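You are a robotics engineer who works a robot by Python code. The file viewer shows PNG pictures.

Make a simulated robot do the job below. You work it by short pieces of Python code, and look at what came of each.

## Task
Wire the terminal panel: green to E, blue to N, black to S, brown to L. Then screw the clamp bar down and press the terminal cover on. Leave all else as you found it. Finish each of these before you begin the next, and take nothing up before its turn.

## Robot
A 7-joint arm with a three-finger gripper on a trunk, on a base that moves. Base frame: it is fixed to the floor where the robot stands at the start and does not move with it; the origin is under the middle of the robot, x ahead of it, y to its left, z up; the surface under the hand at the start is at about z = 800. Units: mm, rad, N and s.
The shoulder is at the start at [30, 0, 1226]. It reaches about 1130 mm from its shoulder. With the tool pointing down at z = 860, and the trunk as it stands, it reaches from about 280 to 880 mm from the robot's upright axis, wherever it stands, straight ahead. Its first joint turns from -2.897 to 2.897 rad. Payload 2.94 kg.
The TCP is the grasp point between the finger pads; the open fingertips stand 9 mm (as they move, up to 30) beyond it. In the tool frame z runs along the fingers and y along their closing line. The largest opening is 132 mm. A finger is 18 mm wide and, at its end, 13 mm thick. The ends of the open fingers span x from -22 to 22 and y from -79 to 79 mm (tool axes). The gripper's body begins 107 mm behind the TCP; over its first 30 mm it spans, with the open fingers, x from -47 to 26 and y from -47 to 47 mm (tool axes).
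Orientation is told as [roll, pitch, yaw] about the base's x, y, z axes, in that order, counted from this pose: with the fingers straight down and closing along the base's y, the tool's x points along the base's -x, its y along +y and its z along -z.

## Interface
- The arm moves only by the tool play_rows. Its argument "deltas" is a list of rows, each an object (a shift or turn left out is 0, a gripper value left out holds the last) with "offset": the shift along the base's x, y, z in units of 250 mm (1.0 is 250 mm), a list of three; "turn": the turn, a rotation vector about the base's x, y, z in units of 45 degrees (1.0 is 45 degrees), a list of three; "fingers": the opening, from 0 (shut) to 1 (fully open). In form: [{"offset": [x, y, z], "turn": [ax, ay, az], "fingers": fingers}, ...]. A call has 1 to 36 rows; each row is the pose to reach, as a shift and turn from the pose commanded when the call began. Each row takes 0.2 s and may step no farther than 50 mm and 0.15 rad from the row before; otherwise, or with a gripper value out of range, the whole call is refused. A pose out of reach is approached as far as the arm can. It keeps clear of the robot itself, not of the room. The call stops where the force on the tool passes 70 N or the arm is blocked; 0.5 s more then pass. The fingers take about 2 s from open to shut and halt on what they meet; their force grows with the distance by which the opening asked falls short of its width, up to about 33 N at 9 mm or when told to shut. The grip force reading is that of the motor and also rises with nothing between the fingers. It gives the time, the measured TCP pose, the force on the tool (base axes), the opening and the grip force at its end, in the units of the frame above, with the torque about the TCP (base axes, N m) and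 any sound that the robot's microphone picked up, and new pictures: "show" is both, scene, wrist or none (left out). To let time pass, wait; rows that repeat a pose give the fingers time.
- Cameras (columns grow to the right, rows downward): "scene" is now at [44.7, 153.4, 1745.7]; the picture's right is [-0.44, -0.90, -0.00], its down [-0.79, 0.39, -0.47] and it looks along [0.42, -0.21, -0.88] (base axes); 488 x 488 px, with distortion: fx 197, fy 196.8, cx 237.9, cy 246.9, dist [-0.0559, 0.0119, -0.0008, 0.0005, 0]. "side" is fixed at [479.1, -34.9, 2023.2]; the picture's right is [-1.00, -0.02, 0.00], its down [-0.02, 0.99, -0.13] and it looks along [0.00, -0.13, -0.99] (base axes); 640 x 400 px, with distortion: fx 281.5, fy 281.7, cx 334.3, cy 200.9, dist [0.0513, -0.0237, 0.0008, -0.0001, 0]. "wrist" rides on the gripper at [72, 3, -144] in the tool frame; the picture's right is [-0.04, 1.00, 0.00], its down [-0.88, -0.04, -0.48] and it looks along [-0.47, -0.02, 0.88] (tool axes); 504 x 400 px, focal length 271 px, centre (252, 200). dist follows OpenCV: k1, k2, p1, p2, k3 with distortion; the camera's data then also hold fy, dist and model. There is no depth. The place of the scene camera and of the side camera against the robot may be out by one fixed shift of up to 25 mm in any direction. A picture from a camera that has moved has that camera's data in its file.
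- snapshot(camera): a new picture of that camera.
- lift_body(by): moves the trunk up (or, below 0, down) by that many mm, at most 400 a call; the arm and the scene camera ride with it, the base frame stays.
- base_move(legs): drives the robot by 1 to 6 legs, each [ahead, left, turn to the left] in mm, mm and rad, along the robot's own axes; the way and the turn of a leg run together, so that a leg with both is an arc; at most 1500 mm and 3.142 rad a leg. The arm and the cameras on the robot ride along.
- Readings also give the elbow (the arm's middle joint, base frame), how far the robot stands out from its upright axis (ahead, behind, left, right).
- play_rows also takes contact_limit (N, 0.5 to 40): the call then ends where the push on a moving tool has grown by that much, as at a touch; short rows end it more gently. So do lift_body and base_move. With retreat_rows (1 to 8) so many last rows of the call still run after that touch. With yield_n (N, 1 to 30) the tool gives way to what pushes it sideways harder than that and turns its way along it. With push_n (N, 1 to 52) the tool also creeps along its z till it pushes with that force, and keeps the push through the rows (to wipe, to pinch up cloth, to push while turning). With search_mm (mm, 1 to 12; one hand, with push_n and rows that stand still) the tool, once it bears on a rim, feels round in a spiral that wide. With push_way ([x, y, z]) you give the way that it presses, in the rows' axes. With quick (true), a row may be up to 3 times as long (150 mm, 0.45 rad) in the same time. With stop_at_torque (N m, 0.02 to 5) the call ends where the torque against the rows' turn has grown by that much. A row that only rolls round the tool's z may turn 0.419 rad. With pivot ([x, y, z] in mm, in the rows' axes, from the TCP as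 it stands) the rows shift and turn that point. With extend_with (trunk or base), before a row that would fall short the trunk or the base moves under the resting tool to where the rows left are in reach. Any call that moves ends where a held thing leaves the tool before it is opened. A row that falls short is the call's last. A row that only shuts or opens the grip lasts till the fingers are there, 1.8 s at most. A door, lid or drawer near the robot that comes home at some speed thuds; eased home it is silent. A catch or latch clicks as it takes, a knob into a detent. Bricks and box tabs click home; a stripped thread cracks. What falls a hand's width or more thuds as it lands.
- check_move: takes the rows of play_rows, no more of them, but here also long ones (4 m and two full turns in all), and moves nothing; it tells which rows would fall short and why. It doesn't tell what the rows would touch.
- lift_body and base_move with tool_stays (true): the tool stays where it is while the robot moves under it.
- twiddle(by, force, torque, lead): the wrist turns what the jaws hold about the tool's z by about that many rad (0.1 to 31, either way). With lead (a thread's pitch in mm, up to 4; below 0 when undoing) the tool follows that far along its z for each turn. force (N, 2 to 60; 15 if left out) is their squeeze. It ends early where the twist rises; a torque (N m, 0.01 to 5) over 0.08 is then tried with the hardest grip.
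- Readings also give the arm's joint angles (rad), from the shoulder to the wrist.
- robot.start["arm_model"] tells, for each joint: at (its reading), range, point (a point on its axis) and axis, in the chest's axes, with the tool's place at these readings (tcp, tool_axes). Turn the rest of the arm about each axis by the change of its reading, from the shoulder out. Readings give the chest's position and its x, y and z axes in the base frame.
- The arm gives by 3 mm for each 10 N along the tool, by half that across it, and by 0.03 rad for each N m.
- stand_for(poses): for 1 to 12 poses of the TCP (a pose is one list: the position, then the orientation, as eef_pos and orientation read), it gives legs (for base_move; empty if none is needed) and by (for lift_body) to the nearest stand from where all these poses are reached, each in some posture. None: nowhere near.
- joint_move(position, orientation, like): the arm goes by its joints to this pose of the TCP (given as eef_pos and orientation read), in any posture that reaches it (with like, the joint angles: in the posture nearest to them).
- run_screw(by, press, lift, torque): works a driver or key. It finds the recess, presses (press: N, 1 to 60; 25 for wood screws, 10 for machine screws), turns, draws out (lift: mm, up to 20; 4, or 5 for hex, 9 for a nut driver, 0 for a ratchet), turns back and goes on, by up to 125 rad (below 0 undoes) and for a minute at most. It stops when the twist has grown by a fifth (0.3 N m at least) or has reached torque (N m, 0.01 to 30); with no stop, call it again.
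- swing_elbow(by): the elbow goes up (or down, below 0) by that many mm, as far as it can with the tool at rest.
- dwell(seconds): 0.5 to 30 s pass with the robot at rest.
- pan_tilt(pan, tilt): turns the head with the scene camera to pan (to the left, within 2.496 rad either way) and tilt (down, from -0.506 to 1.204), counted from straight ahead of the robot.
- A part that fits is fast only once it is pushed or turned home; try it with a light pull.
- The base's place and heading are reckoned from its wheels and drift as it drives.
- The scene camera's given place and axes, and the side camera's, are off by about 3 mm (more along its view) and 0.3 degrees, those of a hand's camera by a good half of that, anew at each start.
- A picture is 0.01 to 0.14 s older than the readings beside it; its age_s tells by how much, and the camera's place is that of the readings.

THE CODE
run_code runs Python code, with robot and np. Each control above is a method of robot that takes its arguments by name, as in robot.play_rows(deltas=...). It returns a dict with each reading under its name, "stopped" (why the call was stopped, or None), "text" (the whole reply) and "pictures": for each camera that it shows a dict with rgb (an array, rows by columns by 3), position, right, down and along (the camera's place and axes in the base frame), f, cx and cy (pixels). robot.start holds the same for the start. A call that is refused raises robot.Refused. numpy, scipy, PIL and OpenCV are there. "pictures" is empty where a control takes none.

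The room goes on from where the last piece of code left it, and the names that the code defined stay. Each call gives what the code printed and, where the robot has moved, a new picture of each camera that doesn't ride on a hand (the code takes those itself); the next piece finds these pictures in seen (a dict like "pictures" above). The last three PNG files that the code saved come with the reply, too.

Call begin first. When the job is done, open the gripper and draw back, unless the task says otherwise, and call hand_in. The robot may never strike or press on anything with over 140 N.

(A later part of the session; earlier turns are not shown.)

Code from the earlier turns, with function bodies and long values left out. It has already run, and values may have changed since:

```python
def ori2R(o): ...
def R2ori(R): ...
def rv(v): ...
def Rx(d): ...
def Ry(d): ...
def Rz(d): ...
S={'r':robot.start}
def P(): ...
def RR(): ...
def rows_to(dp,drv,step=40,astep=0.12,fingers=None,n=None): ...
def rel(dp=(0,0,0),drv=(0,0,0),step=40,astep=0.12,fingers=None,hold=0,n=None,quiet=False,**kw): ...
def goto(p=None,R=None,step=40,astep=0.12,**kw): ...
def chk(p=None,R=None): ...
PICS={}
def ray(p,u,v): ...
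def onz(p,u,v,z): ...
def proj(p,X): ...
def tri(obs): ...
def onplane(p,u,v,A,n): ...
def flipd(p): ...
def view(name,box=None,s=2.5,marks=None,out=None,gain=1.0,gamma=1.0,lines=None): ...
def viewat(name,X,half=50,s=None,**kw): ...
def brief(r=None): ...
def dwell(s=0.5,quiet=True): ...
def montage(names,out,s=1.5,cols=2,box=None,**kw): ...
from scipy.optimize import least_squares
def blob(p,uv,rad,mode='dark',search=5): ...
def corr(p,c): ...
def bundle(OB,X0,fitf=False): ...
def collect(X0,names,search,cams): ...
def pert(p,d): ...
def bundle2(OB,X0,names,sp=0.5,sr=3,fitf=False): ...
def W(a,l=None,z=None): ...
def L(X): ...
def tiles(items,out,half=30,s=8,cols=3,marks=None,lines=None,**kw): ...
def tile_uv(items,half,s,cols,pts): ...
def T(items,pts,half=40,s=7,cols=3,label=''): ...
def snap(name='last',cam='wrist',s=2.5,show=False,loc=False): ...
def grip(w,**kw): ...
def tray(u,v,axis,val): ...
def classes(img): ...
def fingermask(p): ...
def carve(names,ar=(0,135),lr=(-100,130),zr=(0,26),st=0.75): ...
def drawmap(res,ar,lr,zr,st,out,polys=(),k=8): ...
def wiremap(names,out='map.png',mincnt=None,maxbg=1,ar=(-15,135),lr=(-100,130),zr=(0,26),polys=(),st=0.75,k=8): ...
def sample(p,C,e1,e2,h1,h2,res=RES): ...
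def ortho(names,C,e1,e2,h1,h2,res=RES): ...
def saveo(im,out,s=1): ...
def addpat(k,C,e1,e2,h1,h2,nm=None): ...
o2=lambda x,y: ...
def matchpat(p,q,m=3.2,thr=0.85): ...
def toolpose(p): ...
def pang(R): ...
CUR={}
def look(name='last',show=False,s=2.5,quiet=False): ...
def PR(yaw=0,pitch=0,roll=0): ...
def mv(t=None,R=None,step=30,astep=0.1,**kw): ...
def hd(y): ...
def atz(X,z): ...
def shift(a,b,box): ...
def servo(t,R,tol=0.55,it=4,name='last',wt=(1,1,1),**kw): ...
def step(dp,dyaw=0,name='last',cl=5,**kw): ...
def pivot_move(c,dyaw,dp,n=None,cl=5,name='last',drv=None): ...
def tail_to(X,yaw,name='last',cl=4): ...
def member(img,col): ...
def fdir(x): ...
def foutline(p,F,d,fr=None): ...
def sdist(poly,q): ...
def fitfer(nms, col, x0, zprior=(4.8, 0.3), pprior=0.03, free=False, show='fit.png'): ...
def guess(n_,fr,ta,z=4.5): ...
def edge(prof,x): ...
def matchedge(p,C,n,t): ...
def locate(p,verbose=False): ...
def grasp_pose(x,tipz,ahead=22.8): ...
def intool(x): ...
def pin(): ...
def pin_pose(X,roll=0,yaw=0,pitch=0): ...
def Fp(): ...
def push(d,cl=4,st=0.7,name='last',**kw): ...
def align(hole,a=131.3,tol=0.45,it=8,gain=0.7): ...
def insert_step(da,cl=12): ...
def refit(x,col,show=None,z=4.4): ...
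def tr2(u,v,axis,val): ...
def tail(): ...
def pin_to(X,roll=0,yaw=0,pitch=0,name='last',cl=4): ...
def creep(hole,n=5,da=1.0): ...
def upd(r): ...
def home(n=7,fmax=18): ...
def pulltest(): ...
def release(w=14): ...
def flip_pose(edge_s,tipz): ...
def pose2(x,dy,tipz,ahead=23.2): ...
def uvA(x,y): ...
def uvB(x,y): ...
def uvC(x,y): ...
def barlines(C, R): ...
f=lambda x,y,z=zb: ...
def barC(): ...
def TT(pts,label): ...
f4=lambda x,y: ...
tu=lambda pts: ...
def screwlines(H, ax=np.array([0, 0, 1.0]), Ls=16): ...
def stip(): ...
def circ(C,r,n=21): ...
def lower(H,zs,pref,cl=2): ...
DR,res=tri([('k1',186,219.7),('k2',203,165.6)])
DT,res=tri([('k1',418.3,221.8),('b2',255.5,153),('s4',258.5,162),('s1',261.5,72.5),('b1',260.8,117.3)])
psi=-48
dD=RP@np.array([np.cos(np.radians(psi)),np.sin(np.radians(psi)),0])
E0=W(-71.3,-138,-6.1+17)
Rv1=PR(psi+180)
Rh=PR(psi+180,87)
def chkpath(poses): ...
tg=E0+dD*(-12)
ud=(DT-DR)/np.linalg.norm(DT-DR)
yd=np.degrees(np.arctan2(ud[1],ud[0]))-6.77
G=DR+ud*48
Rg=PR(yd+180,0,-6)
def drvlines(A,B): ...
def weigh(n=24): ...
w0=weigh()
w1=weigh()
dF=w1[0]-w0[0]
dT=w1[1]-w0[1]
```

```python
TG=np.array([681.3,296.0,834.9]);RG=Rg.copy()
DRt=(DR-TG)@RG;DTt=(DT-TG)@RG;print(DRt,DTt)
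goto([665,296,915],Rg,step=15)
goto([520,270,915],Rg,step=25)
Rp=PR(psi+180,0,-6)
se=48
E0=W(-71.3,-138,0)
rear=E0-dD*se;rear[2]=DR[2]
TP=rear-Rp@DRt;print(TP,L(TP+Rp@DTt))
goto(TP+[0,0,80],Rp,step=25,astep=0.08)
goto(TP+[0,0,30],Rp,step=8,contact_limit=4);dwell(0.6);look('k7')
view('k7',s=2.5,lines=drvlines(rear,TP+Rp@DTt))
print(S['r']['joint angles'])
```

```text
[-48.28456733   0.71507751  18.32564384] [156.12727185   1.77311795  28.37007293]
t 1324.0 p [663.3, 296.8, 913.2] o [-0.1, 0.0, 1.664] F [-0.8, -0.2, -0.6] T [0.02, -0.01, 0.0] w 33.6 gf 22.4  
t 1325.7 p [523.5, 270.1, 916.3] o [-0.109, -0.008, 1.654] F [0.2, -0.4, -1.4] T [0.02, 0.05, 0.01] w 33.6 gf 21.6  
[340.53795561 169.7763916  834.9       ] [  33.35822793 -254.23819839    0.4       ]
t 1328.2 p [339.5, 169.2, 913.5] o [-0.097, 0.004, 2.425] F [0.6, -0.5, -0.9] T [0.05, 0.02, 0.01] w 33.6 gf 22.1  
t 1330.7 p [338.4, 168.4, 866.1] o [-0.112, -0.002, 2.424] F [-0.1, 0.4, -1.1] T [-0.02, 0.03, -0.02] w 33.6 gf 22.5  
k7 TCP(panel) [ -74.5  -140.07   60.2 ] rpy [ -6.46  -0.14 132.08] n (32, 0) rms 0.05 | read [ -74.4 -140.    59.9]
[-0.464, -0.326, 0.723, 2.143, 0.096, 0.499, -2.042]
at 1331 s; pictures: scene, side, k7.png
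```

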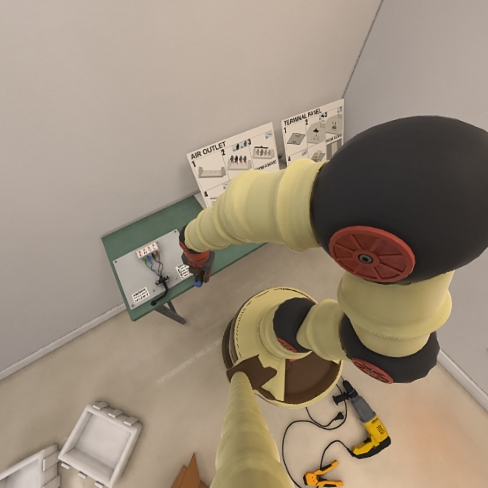

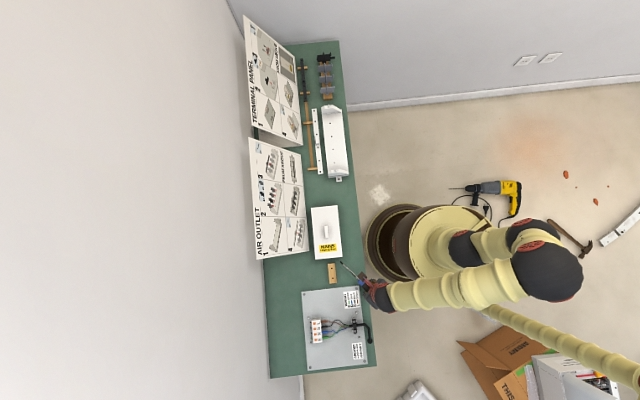

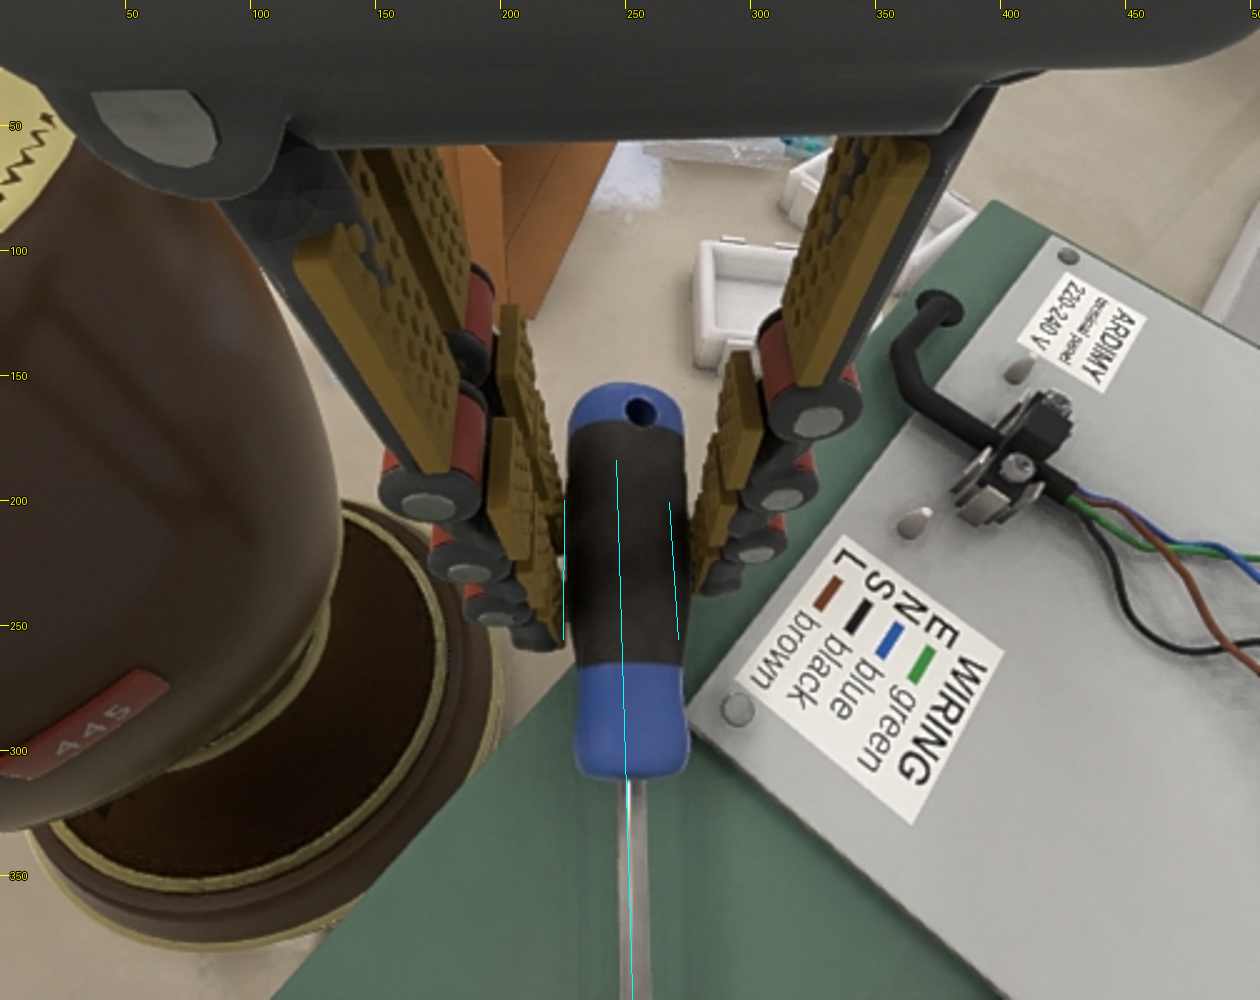

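```python
servo(TP+[0,0,5],Rp,tol=0.8,it=2,name='k8',step=3,contact_limit=3)
r=rel([0,0,-8],step=0.7,contact_limit=2);dwell(0.6,False);look('k9')
print((CUR['t']-TP).round(1))
montage(['k8','k9'],'a.png',s=3,box=(150,120,360,400),gamma=0.7)
```

```text
servo 2 TCP [ -71.44 -139.17   33.73] err [ 0.57 -0.15 -0.07] rpy [-5.8600e+00 -6.0000e-02  1.3209e+02] n (32, 0) F [0.11, -0.01, -0.48]
t 1337.4 p [340.7, 169.4, 835.2] o [-0.102, 0.0, 2.425] F [0.2, -0.7, 0.0] T [-0.03, -0.02, 0.03] w 33.6 gf 22.0 STOP stopped in row 8: the force on the tool changed by as much as was asked; the commanded pose now lies on the row's line, as far along as the tool got [('stopped in row 8', "the force on the tool changed by as much as was asked; the commanded pose now lies on the row's line, as far along as the tool got")]
t 1338.0 p [340.7, 169.3, 835.2] o [-0.102, 0.0, 2.425] F [-1.0, -0.3, 1.1] T [0.01, -0.01, 0.03] w 33.6 gf 22.1  [('mean force', [-0.33, -0.16, -0.02])]
k9 TCP(panel) [ -72.09 -139.13   29.66] rpy [-5.8700e+00 -1.0000e-02  1.3209e+02] n (32, 0) rms 0.06 | read [ -71.9 -139.5   29.1]
[-0.1 -0.1  0.9]
at 1338 s; pictures: scene, side, a.png
```

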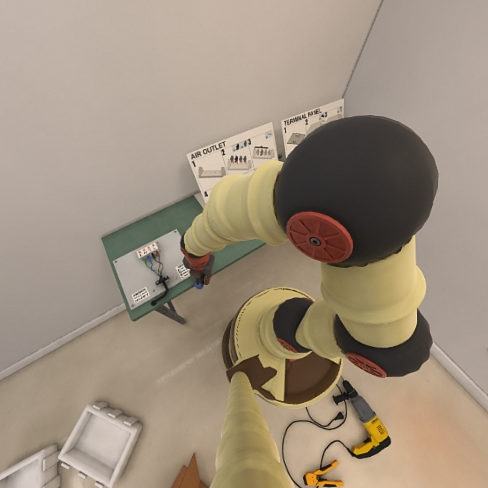

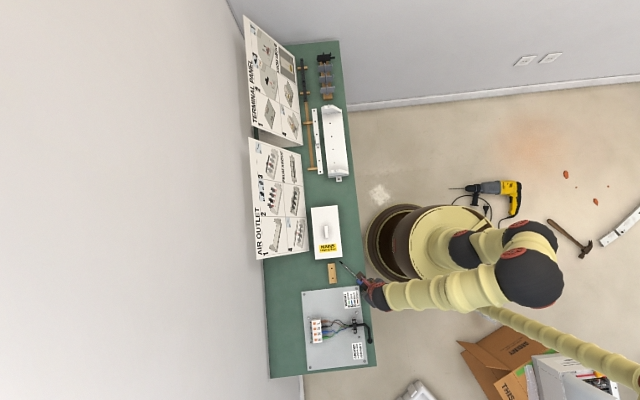

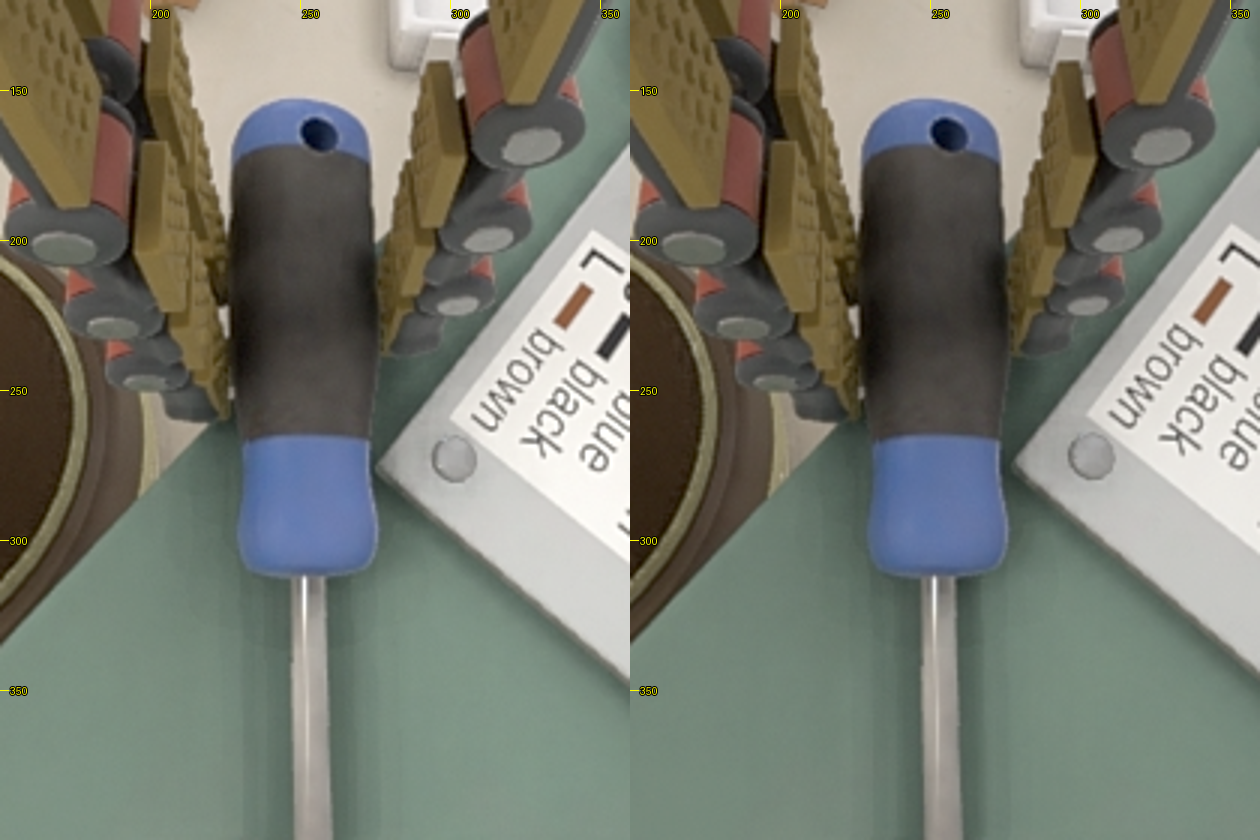

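```python
rows=[{'fingers':w/132.2} for w in (29,31,33,35,37,39)]
upd(robot.play_rows(deltas=rows));brief();look('k10',quiet=True)
dwell(2.0,False);look('k11',quiet=True)
dwell(3.0,False);look('k12',quiet=True)
montage(['k10','k11','k12'],'a.png',s=3,box=(180,120,330,400),gamma=0.7,cols=3)
```

```text
t 1340.1 p [341.0, 169.7, 835.9] o [-0.108, 0.005, 2.425] F [0.9, 0.1, 0.1] T [-0.05, -0.01, 0.01] w 38.3 gf 0.0  [('mean force', [0.12, -0.05, -0.19])]
t 1342.1 p [341.1, 169.9, 835.9] o [-0.108, 0.005, 2.425] F [0.4, -0.9, -0.7] T [0.01, 0.03, 0.0] w 38.8 gf 0.1  [('mean force', [0.08, 0.06, 0.13])]
t 1345.1 p [341.1, 169.9, 835.9] o [-0.108, 0.005, 2.425] F [0.3, 0.4, -0.2] T [0.0, 0.0, 0.02] w 38.8 gf 0.1  [('mean force', [0.04, 0.02, 0.0])]
at 1345 s; pictures: scene, side, a.png
```

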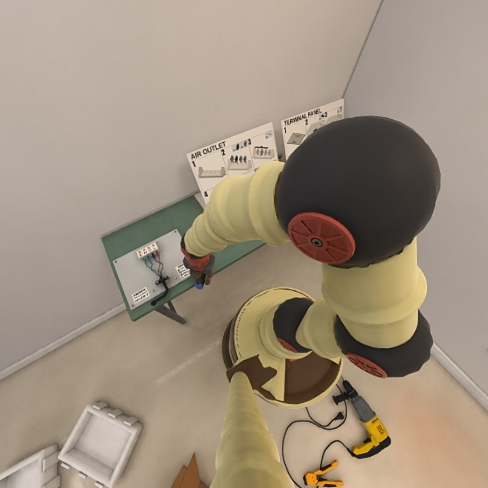

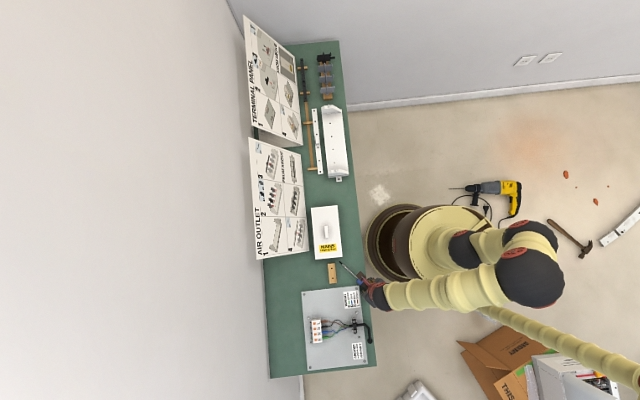

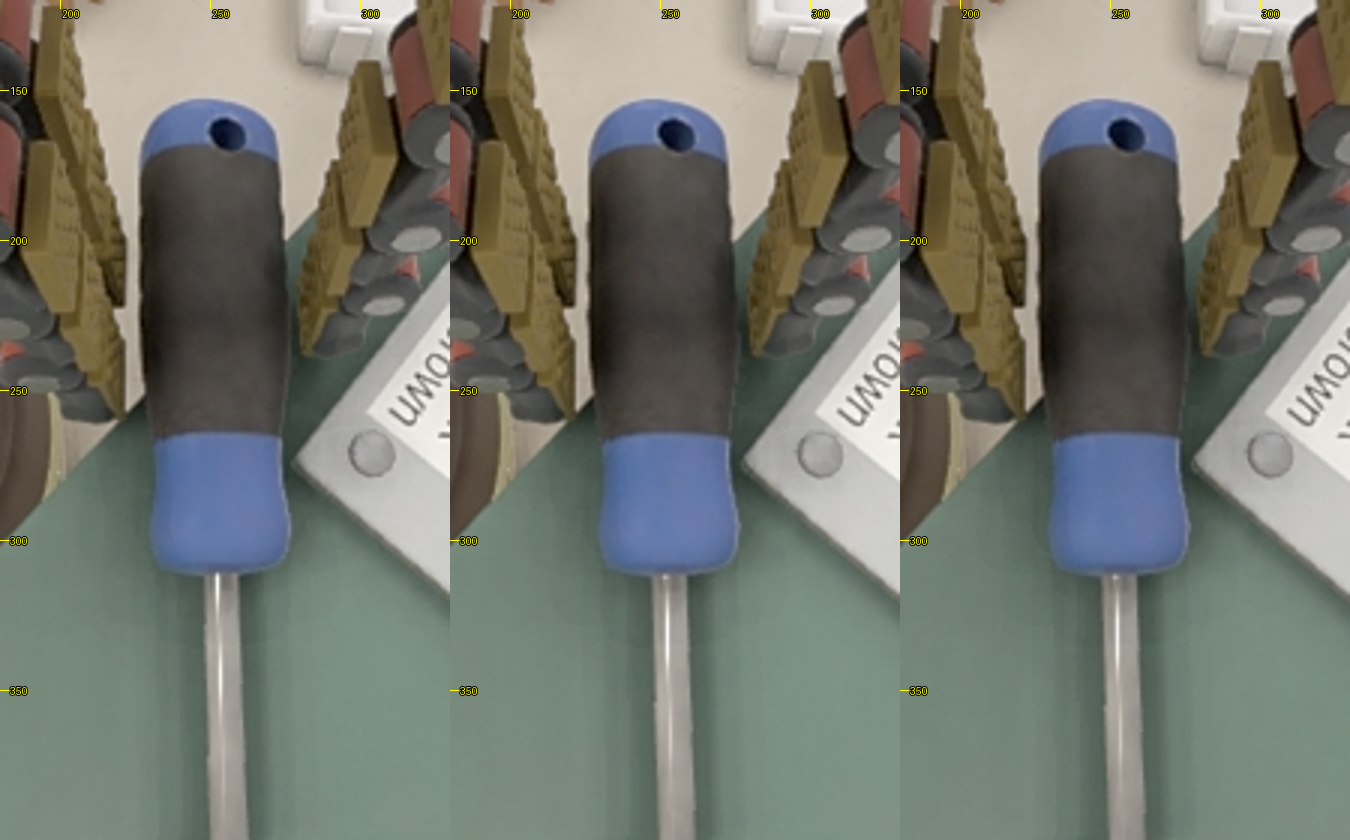

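```python
grip(50)
rel(-Rp[:,2]*45,step=5,contact_limit=3);grip(60)
goto(TP+dD*55+[0,0,60],PR(psi+180));dwell(0.6);look('m1')
goto(TP+dD*125+[0,0,75],PR(psi+180));dwell(0.6);look('m2')
montage(['m1','m2'],'a.png',s=3,box=(140,60,370,400),gamma=0.7,cols=2)
print(S['r']['joint angles'])
```

```text
t 1345.8 p [340.6, 169.4, 835.9] o [-0.107, 0.005, 2.424] F [0.0, -0.5, 0.0] T [-0.01, -0.04, -0.02] w 49.7 gf 0.4  [('mean force', [0.0, -0.36, -0.13])]
t 1348.0 p [337.3, 165.8, 880.0] o [-0.107, 0.005, 2.424] F [0.8, 0.4, 0.6] T [-0.01, 0.01, -0.01] w 49.7 gf 0.2  
t 1348.8 p [337.4, 166.3, 879.9] o [-0.106, 0.005, 2.424] F [0.0, 0.9, -0.1] T [0.0, -0.02, 0.02] w 59.6 gf 0.1  [('mean force', [-0.44, 0.34, -0.35])]
t 1349.8 p [382.6, 133.8, 896.4] o [0.0, -0.002, 2.417] F [0.6, -0.2, -0.4] T [0.03, 0.05, -0.01] w 59.6 gf 0.0  
m1 TCP(panel) [ -34.98 -180.43   88.66] rpy [ 1.0000e-01 -1.8000e-01  1.3167e+02] n (19, 2) rms 0.08 | read [ -34.9 -179.6   89.4]
t 1351.3 p [431.6, 83.9, 909.3] o [-0.004, -0.001, 2.426] F [0.1, -0.3, 0.2] T [-0.02, -0.07, 0.01] w 59.6 gf 0.0  
m2 TCP(panel) [   7.16 -234.56  102.71] rpy [-1.2000e-01  2.1000e-01  1.3223e+02] n (5, 3) rms 0.07 | read [   8.  -234.8  103.1]
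[-0.208, -0.18, 0.621, 1.95, -0.002, 0.744, -2.218]
at 1352 s; pictures: scene, side, a.png
```

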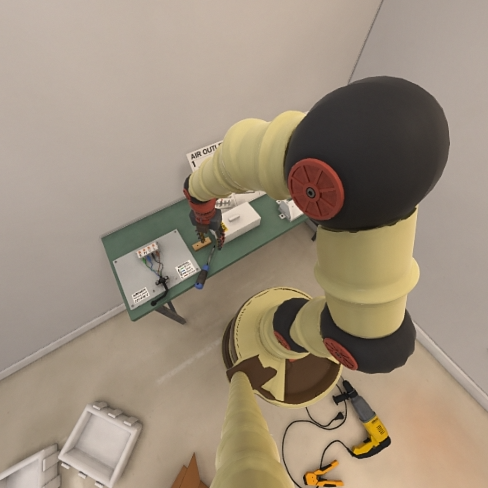

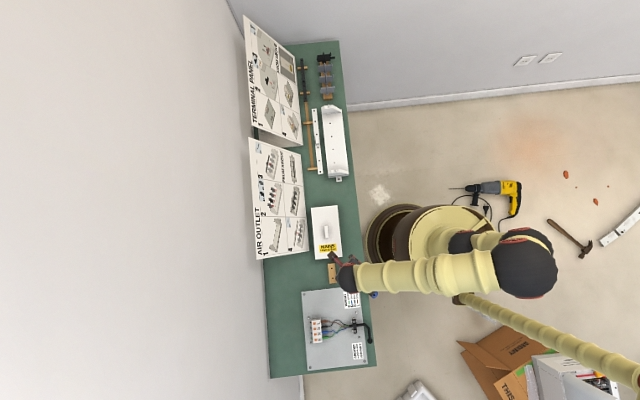

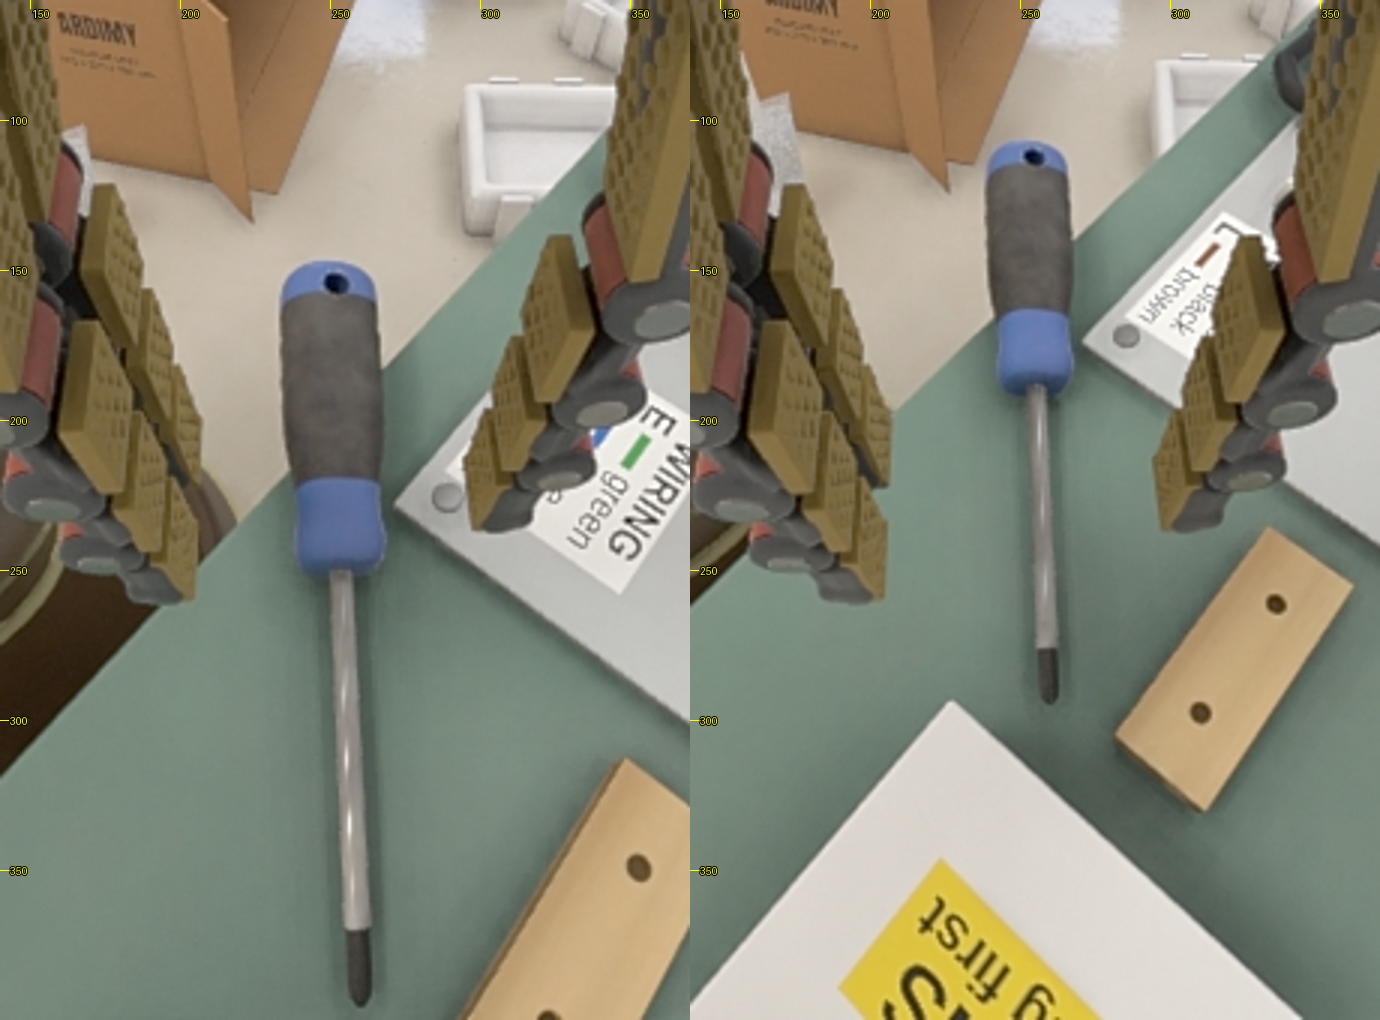

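```python
nD=np.cross([0,0,1.],dD)
goto(TP+dD*60+nD*60+[0,0,65],PR(psi+180,0,0));grip(132);dwell(0.6);look('m3')
goto(TP+dD*60-nD*55+[0,0,65],PR(psi+180,0,0));dwell(0.6);look('m4')
montage(['m3','m4'],'a.png',s=2.2,box=(100,60,420,400),gamma=0.7,cols=2)
print(S['r']['joint angles'])
```

```text
t 1352.9 p [427.4, 178.2, 901.3] o [0.008, -0.001, 2.424] F [-0.3, -0.3, -0.6] T [0.01, -0.01, -0.01] w 59.6 gf 0.0  
t 1354.4 p [428.2, 177.6, 902.1] o [0.003, -0.004, 2.417] F [0.3, 0.6, 0.1] T [0.0, 0.0, -0.02] w 131.8 gf 0.0  [('mean force', [0.0, 0.05, -0.03])]
m3 TCP(panel) [  15.31 -142.2    95.41] rpy [  0.21  -0.22 131.68] n (39, 10) rms 0.06 | read [  16.  -141.6   96. ]
t 1356.8 p [348.2, 87.2, 896.2] o [-0.005, -0.004, 2.427] F [0.1, 0.1, 0.7] T [-0.01, -0.03, 0.01] w 131.8 gf 0.1  
m4 TCP(panel) [ -75.62 -221.5    89.9 ] rpy [ -0.21  -0.23 132.27] n (6, 0) rms 0.07 | read [ -74.2 -221.9   90.2]
[-0.264, -0.342, 0.649, 2.149, 0.01, 0.684, -2.171]
at 1357 s; pictures: scene, side, a.png
```

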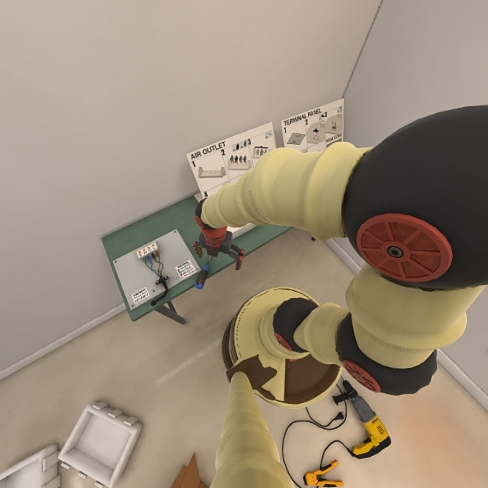

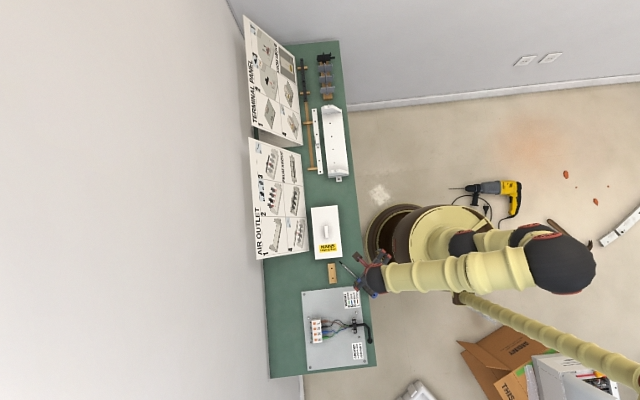

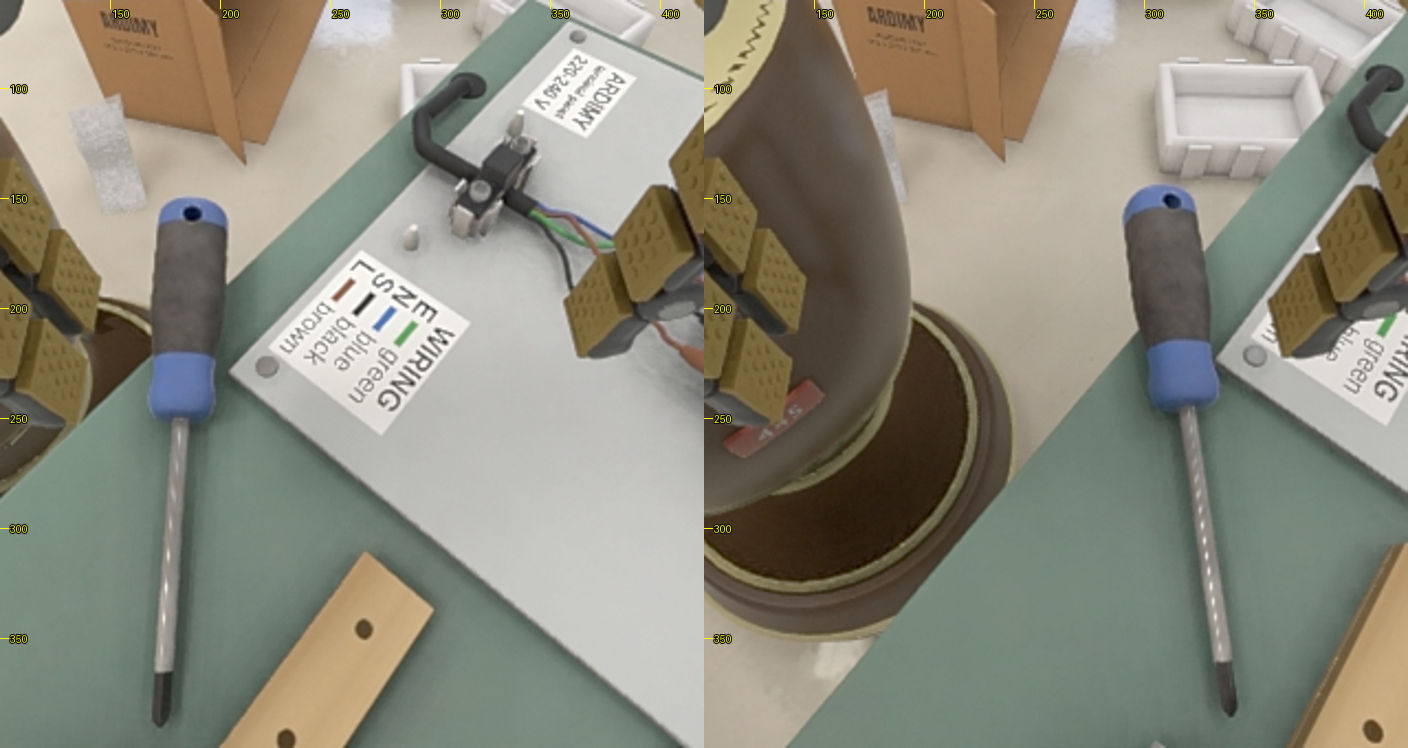

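```python
from scipy.ndimage import map_coordinates
PROF=[(18,17.0),(25,17.0),(32,16.8),(40,16.6),(50,16.3),(86,13.3),(93,13.6),(115,3),(130,3),(145,3),(160,3),(175,3),(185,3)]
def axis_obs(name,A,B,prof=PROF,tolmm=3.0):
    p=PICS[name];img=p['rgb'].astype(float);u=(B-A)/np.linalg.norm(B-A);out=[]
    for s_,r_ in prof:
        X=A+u*s_;v=X-p['position'];e=np.cross(u,v);e/=np.linalg.norm(e)
        ed=[]
        for sg in (-1,1):
            ts=sg*np.arange(max(r_-tolmm,0.8),r_+tolmm,0.1);acc=0
            for ds in (-1.5,0,1.5):
                uv=proj(p,X+u*ds+ts[:,None]*e)
                if uv.min()<1 or uv[:,1].max()>398 or uv[:,0].max()>502: acc=None;break
                acc=acc+np.stack([map_coordinates(img[...,c],[uv[:,1]-0.5,uv[:,0]-0.5],order=1) for c in range(3)],1)/3
            if acc is None: break
            if r_<5: ch=acc[:,1]-acc[:,0];g=np.abs(np.gradient(ch))
            else: g=np.linalg.norm(np.gradient(acc,axis=0),axis=1)
            g=np.convolve(g,np.hanning(11),'same');i=np.argmax(g);w=g[max(0,i-8):i+9]**3;ed.append((w*ts[max(0,i-8):i+9]).sum()/w.sum())
        if len(ed)==2 and abs((ed[1]-ed[0])/2-r_)<1.3: out.append((name,s_,X+e*np.mean(ed),(ed[1]-ed[0])/2))
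    return out
def fit_axis(names,A,B,it=3):
    for k in range(it):
        ob=sum([axis_obs(n,A,B,tolmm=3.5 if k==0 else 2.2) for n in names],[])
        u=(B-A)/np.linalg.norm(B-A);e1=np.cross([0,0,1.],u);e1/=np.linalg.norm(e1);e2=np.cross(u,e1)
        def f(x):
            A2=A+e1*x[0]+e2*x[1];B2=B+e1*x[2]+e2*x[3];r=[]
            for n,s_,X,_ in ob:
                c=PICS[n]['position'];nn=np.cross(A2-c,B2-c);nn/=np.linalg.norm(nn);r.append((X-c)@nn)
            return np.r_[r,x*0.02]
        s=least_squares(f,np.zeros(4),loss='soft_l1',f_scale=0.2);x=s.x
        A=A+e1*x[0]+e2*x[1];B=B+e1*x[2]+e2*x[3]
    print(len(ob),'rms',np.sqrt(np.mean(s.fun[:-4]**2)).round(2),[(s_,round(float(np.mean([o[3] for o in ob if o[1]==s_])),1)) for s_ in sorted({o[1] for o in ob})])
    return A,B
tip,res=tri([('m1',260,395.3),('m2',260,294.7),('m3',100+161/2.2,60+727/2.2),('m4',100+(1231-704)/2.2,60+717/2.2)]);print(tip,res)
A=rear.copy();B=tip.copy();A=B+(A-B)/np.linalg.norm(A-B)*204.7
A,B=fit_axis(['m1','m2','m3','m4'],A,B)
uD=(B-A)/np.linalg.norm(B-A);print(A.round(1),B.round(1),L(A).round(1),np.degrees(np.arcsin(uD[2])),np.degrees(np.arctan2(uD[1],uD[0]))-6.77)
```

```text
[459.2  67.8 805.6] [[0.6, 0.1], [-0.0, 0.1], [-0.3, -0.3], [-0.2, 0.0]]
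51 rms 0.16 [(18, 16.3), (25, 16.1), (32, 16.2), (40, 16.1), (50, 16.0), (86, 12.5), (93, 13.5), (115, 3.2), (130, 3.0), (145, 3.2), (160, 3.1), (175, 3.1), (185, 3.2)]
[305.9 202.9 818.3] [459.3  67.8 806.4] [-102.5 -102.1   12.2] -3.3278034321186376 -48.133359528088036
at 1357 s; pictures: none, as the robot has not moved
```

```python
EA_,EB_=A.copy(),B.copy()
def Rax(u,roll):
    x=np.array([0,0,1.]);x=x-u*(x@u);x/=np.linalg.norm(x);y=np.cross(u,x)
    return np.stack([x,y,u],1)@Rz(roll)
Rh=Rax(uD,6);print(Rh.round(2),'single finger dir z',-Rh[2,1])
tg=A+uD*29.5
grip(44)
chkpath([(tg+[0,0,90],PR(psi+180)),(tg+[0,0,90],PR(psi+180,30)),(tg+[0,0,80]-uD*10,PR(psi+180,60)),(tg+[0,0,70]-uD*15,Rh),(tg-uD*15,Rh),(tg,Rh),(tg+[0,0,100],Rh),(tg+[0,0,160],PR(psi+180,45)),(W(0,-18,220),PR(psi+180,0))])
```

```text
[[-0.03 -0.66  0.75]
 [-0.12 -0.74 -0.66]
 [ 0.99 -0.1  -0.06]] single finger dir z 0.10435220376339532
t 1359.4 p [346.9, 87.6, 896.4] o [0.003, 0.001, 2.426] F [0.0, 0.1, -1.2] T [0.01, 0.0, -0.01] w 43.7 gf 0.0  [('mean force', [0.15, -0.09, 0.1])]
every row is in reach
at 1359 s; pictures: scene, side
```

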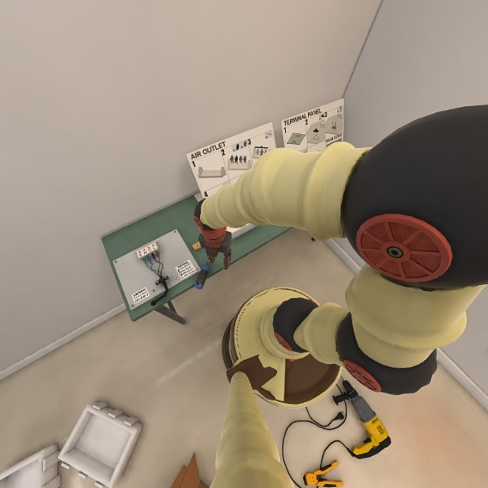

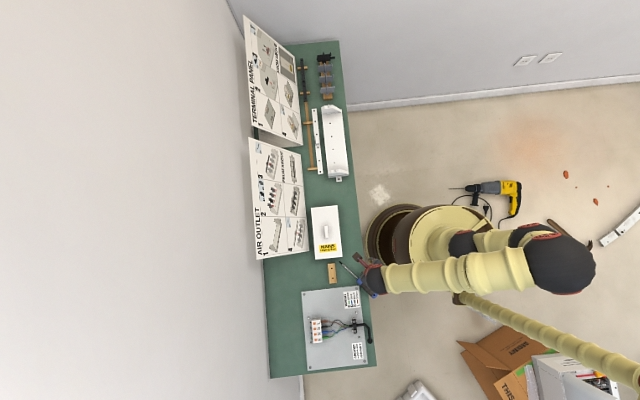

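```python
for pp,Rq in [(tg+[0,0,90],PR(psi+180)),(tg+[0,0,90],PR(psi+180,30)),(tg+[0,0,80]-uD*10,PR(psi+180,60)),(tg+[0,0,70]-uD*10,Rh)]:
    r=goto(pp,Rq,step=20,astep=0.06);print(S['r']['joint angles'])
    if r['stopped'] or np.linalg.norm(P()-pp)>8: break
dwell(0.6);look('n1');view('n1',s=2.5,lines=drvlines(A,B))
```

```text
t 1360.9 p [328.2, 186.7, 908.5] o [-0.003, 0.006, 2.426] F [0.1, -0.7, -0.1] T [0.0, 0.02, -0.03] w 43.7 gf 0.0  
[-0.559, -0.304, 0.628, 2.093, -0.005, 0.717, -1.862]
t 1363.2 p [330.4, 182.0, 907.5] o [-0.006, 0.516, 2.414] F [-0.8, 0.4, -0.3] T [-0.05, 0.01, -0.01] w 43.7 gf 0.1  
[-0.932, -0.354, 0.768, 2.082, -0.731, 0.833, -0.929]
t 1365.6 p [321.2, 190.0, 897.9] o [0.0, 1.045, 2.431] F [0.5, 0.1, 1.2] T [0.0, 0.04, 0.0] w 43.7 gf 0.1  
[-1.244, -0.154, 0.948, 1.937, -1.014, 1.232, -0.4]
t 1367.7 p [319.0, 190.3, 885.5] o [-1.081, 1.451, 1.332] F [-0.7, 0.6, -0.7] T [0.02, -0.02, -0.01] w 43.7 gf 0.0  
[-1.333, 0.161, 1.08, 1.723, -1.08, 1.597, -0.047]
n1 TCP(panel) [ -91.18 -116.56   78.79] rpy [-62.03  83.19  69.42] n (2, 10) rms 0.03 | read [ -91.2 -115.5   78.8]
at 1368 s; pictures: scene, side, n1.png
```

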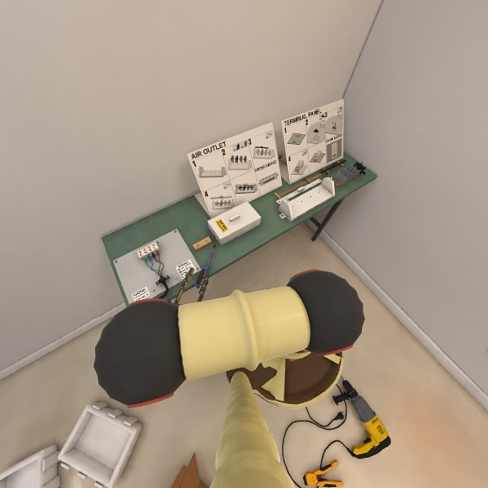

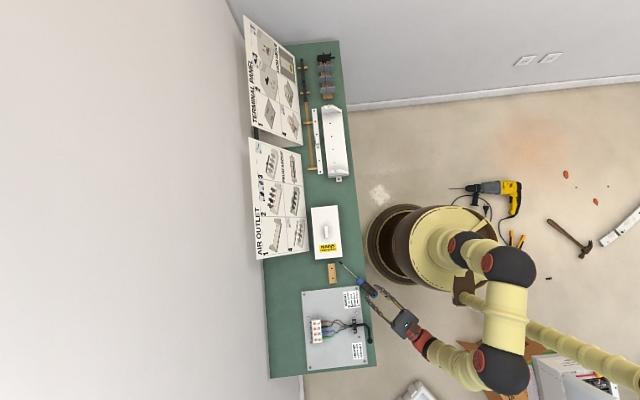

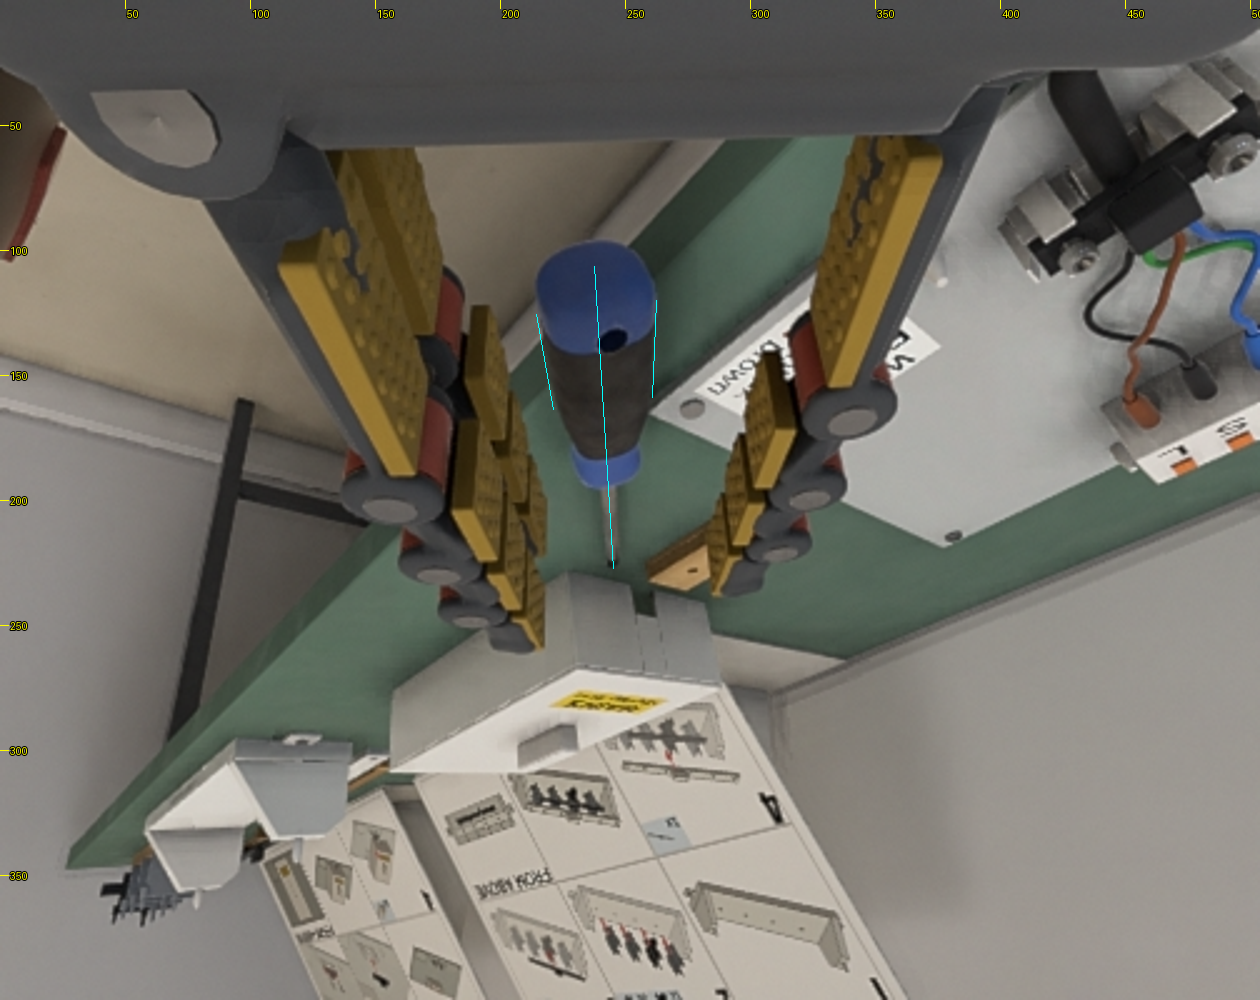

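```python
grip(48)
servo(tg+[0,0,42]-uD*10,Rh,tol=0.8,it=2,name='n2',step=5,contact_limit=3)
view('n2',(180,100,320,290),5,out='a.png',gamma=0.7,lines=drvlines(A,B))
view('n1',(200,85,280,205),8,out='b.png',gamma=0.55)
print(((A-CUR['t'])@CUR['R']).round(1),((B-CUR['t'])@CUR['R']).round(1))
```

```text
t 1368.9 p [319.2, 191.0, 885.4] o [-1.067, 1.451, 1.347] F [0.2, -0.9, -0.3] T [-0.04, -0.03, 0.0] w 47.5 gf 0.2  [('mean force', [0.11, 0.0, 0.32])]
servo 2 TCP [ -88.82 -116.94   52.38] err [ 0.69 -0.37 -0.66] rpy [-61.12  83.23  70.74] n (1, 9) F [0.15, 0.06, 0.22]
[-41.    4.5 -17.9] [-41.2   5.1 186.8]
at 1372 s; pictures: scene, side, a.png, b.png
```

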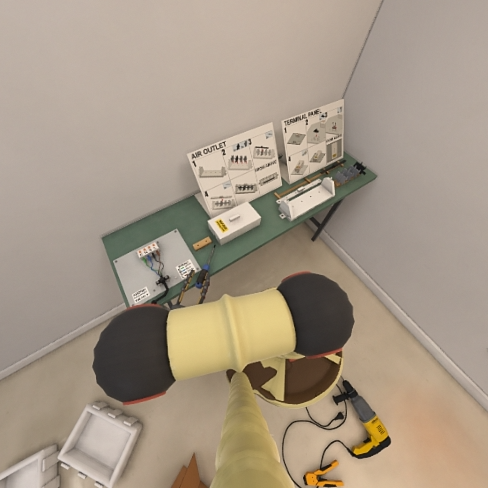

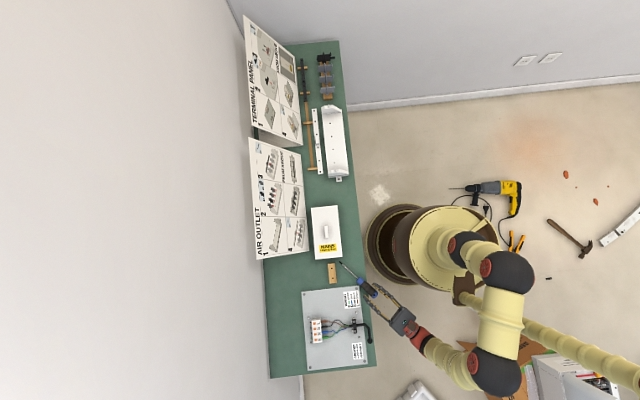

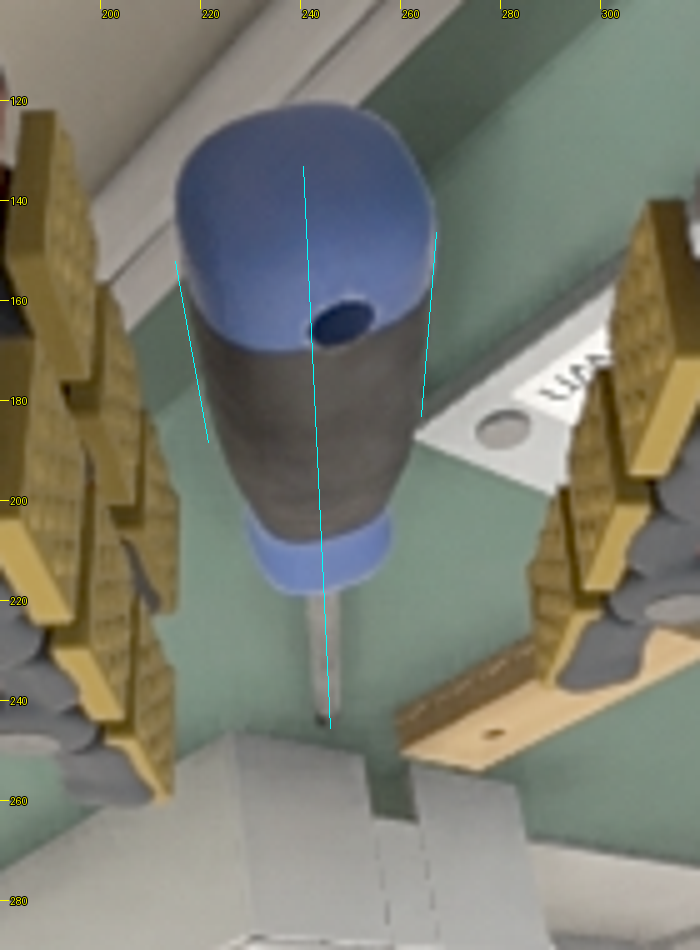

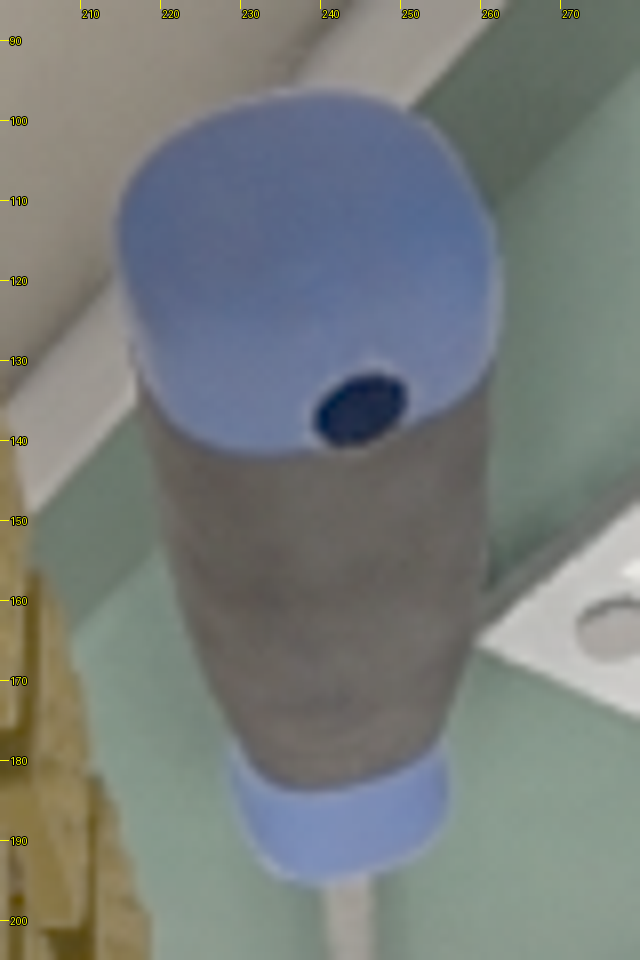

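```python
r=servo(tg+[0,0,12]-uD*10,Rh,tol=0.8,it=2,name='n3',step=3,contact_limit=2)
if not r['stopped']:
    grip(42);look('n4')
    r=servo(tg+[0,0,0.5]-uD*8,Rh,tol=0.7,it=2,name='n4',step=2,contact_limit=2)
montage(['n3','n4'],'a.png',s=4.5,box=(180,110,330,300),gamma=0.7,lines=drvlines(A,B))
print(((A-CUR['t'])@CUR['R']).round(1),((B-CUR['t'])@CUR['R']).round(1))
```

```text
servo 1 TCP [ -89.82 -116.26   23.13] err [-0.31  0.31  0.08] rpy [-62.15  82.91  69.19] n (9, 10) F [-0.23, 0.11, 0.03]
t 1377.2 p [321.8, 190.9, 829.0] o [-1.053, 1.45, 1.356] F [-0.2, 0.2, 0.1] T [-0.02, 0.0, -0.01] w 41.6 gf 0.0  [('mean force', [0.11, -0.16, 0.09])]
n4 TCP(panel) [ -89.34 -115.85   23.19] rpy [-60.59  83.21  70.75] n (12, 12) rms 0.04 | read [ -88.1 -115.8   22.9]
servo 2 TCP [ -88.15 -118.8    12.01] err [ 0.03 -0.74  0.58] rpy [-60.03  83.35  71.81] n (12, 11) F [0.06, -0.26, -0.17]
[ -1.2  -0.4 -22. ] [-1.100e+00  1.000e-01  1.827e+02]
at 1381 s; pictures: scene, side, a.png
```

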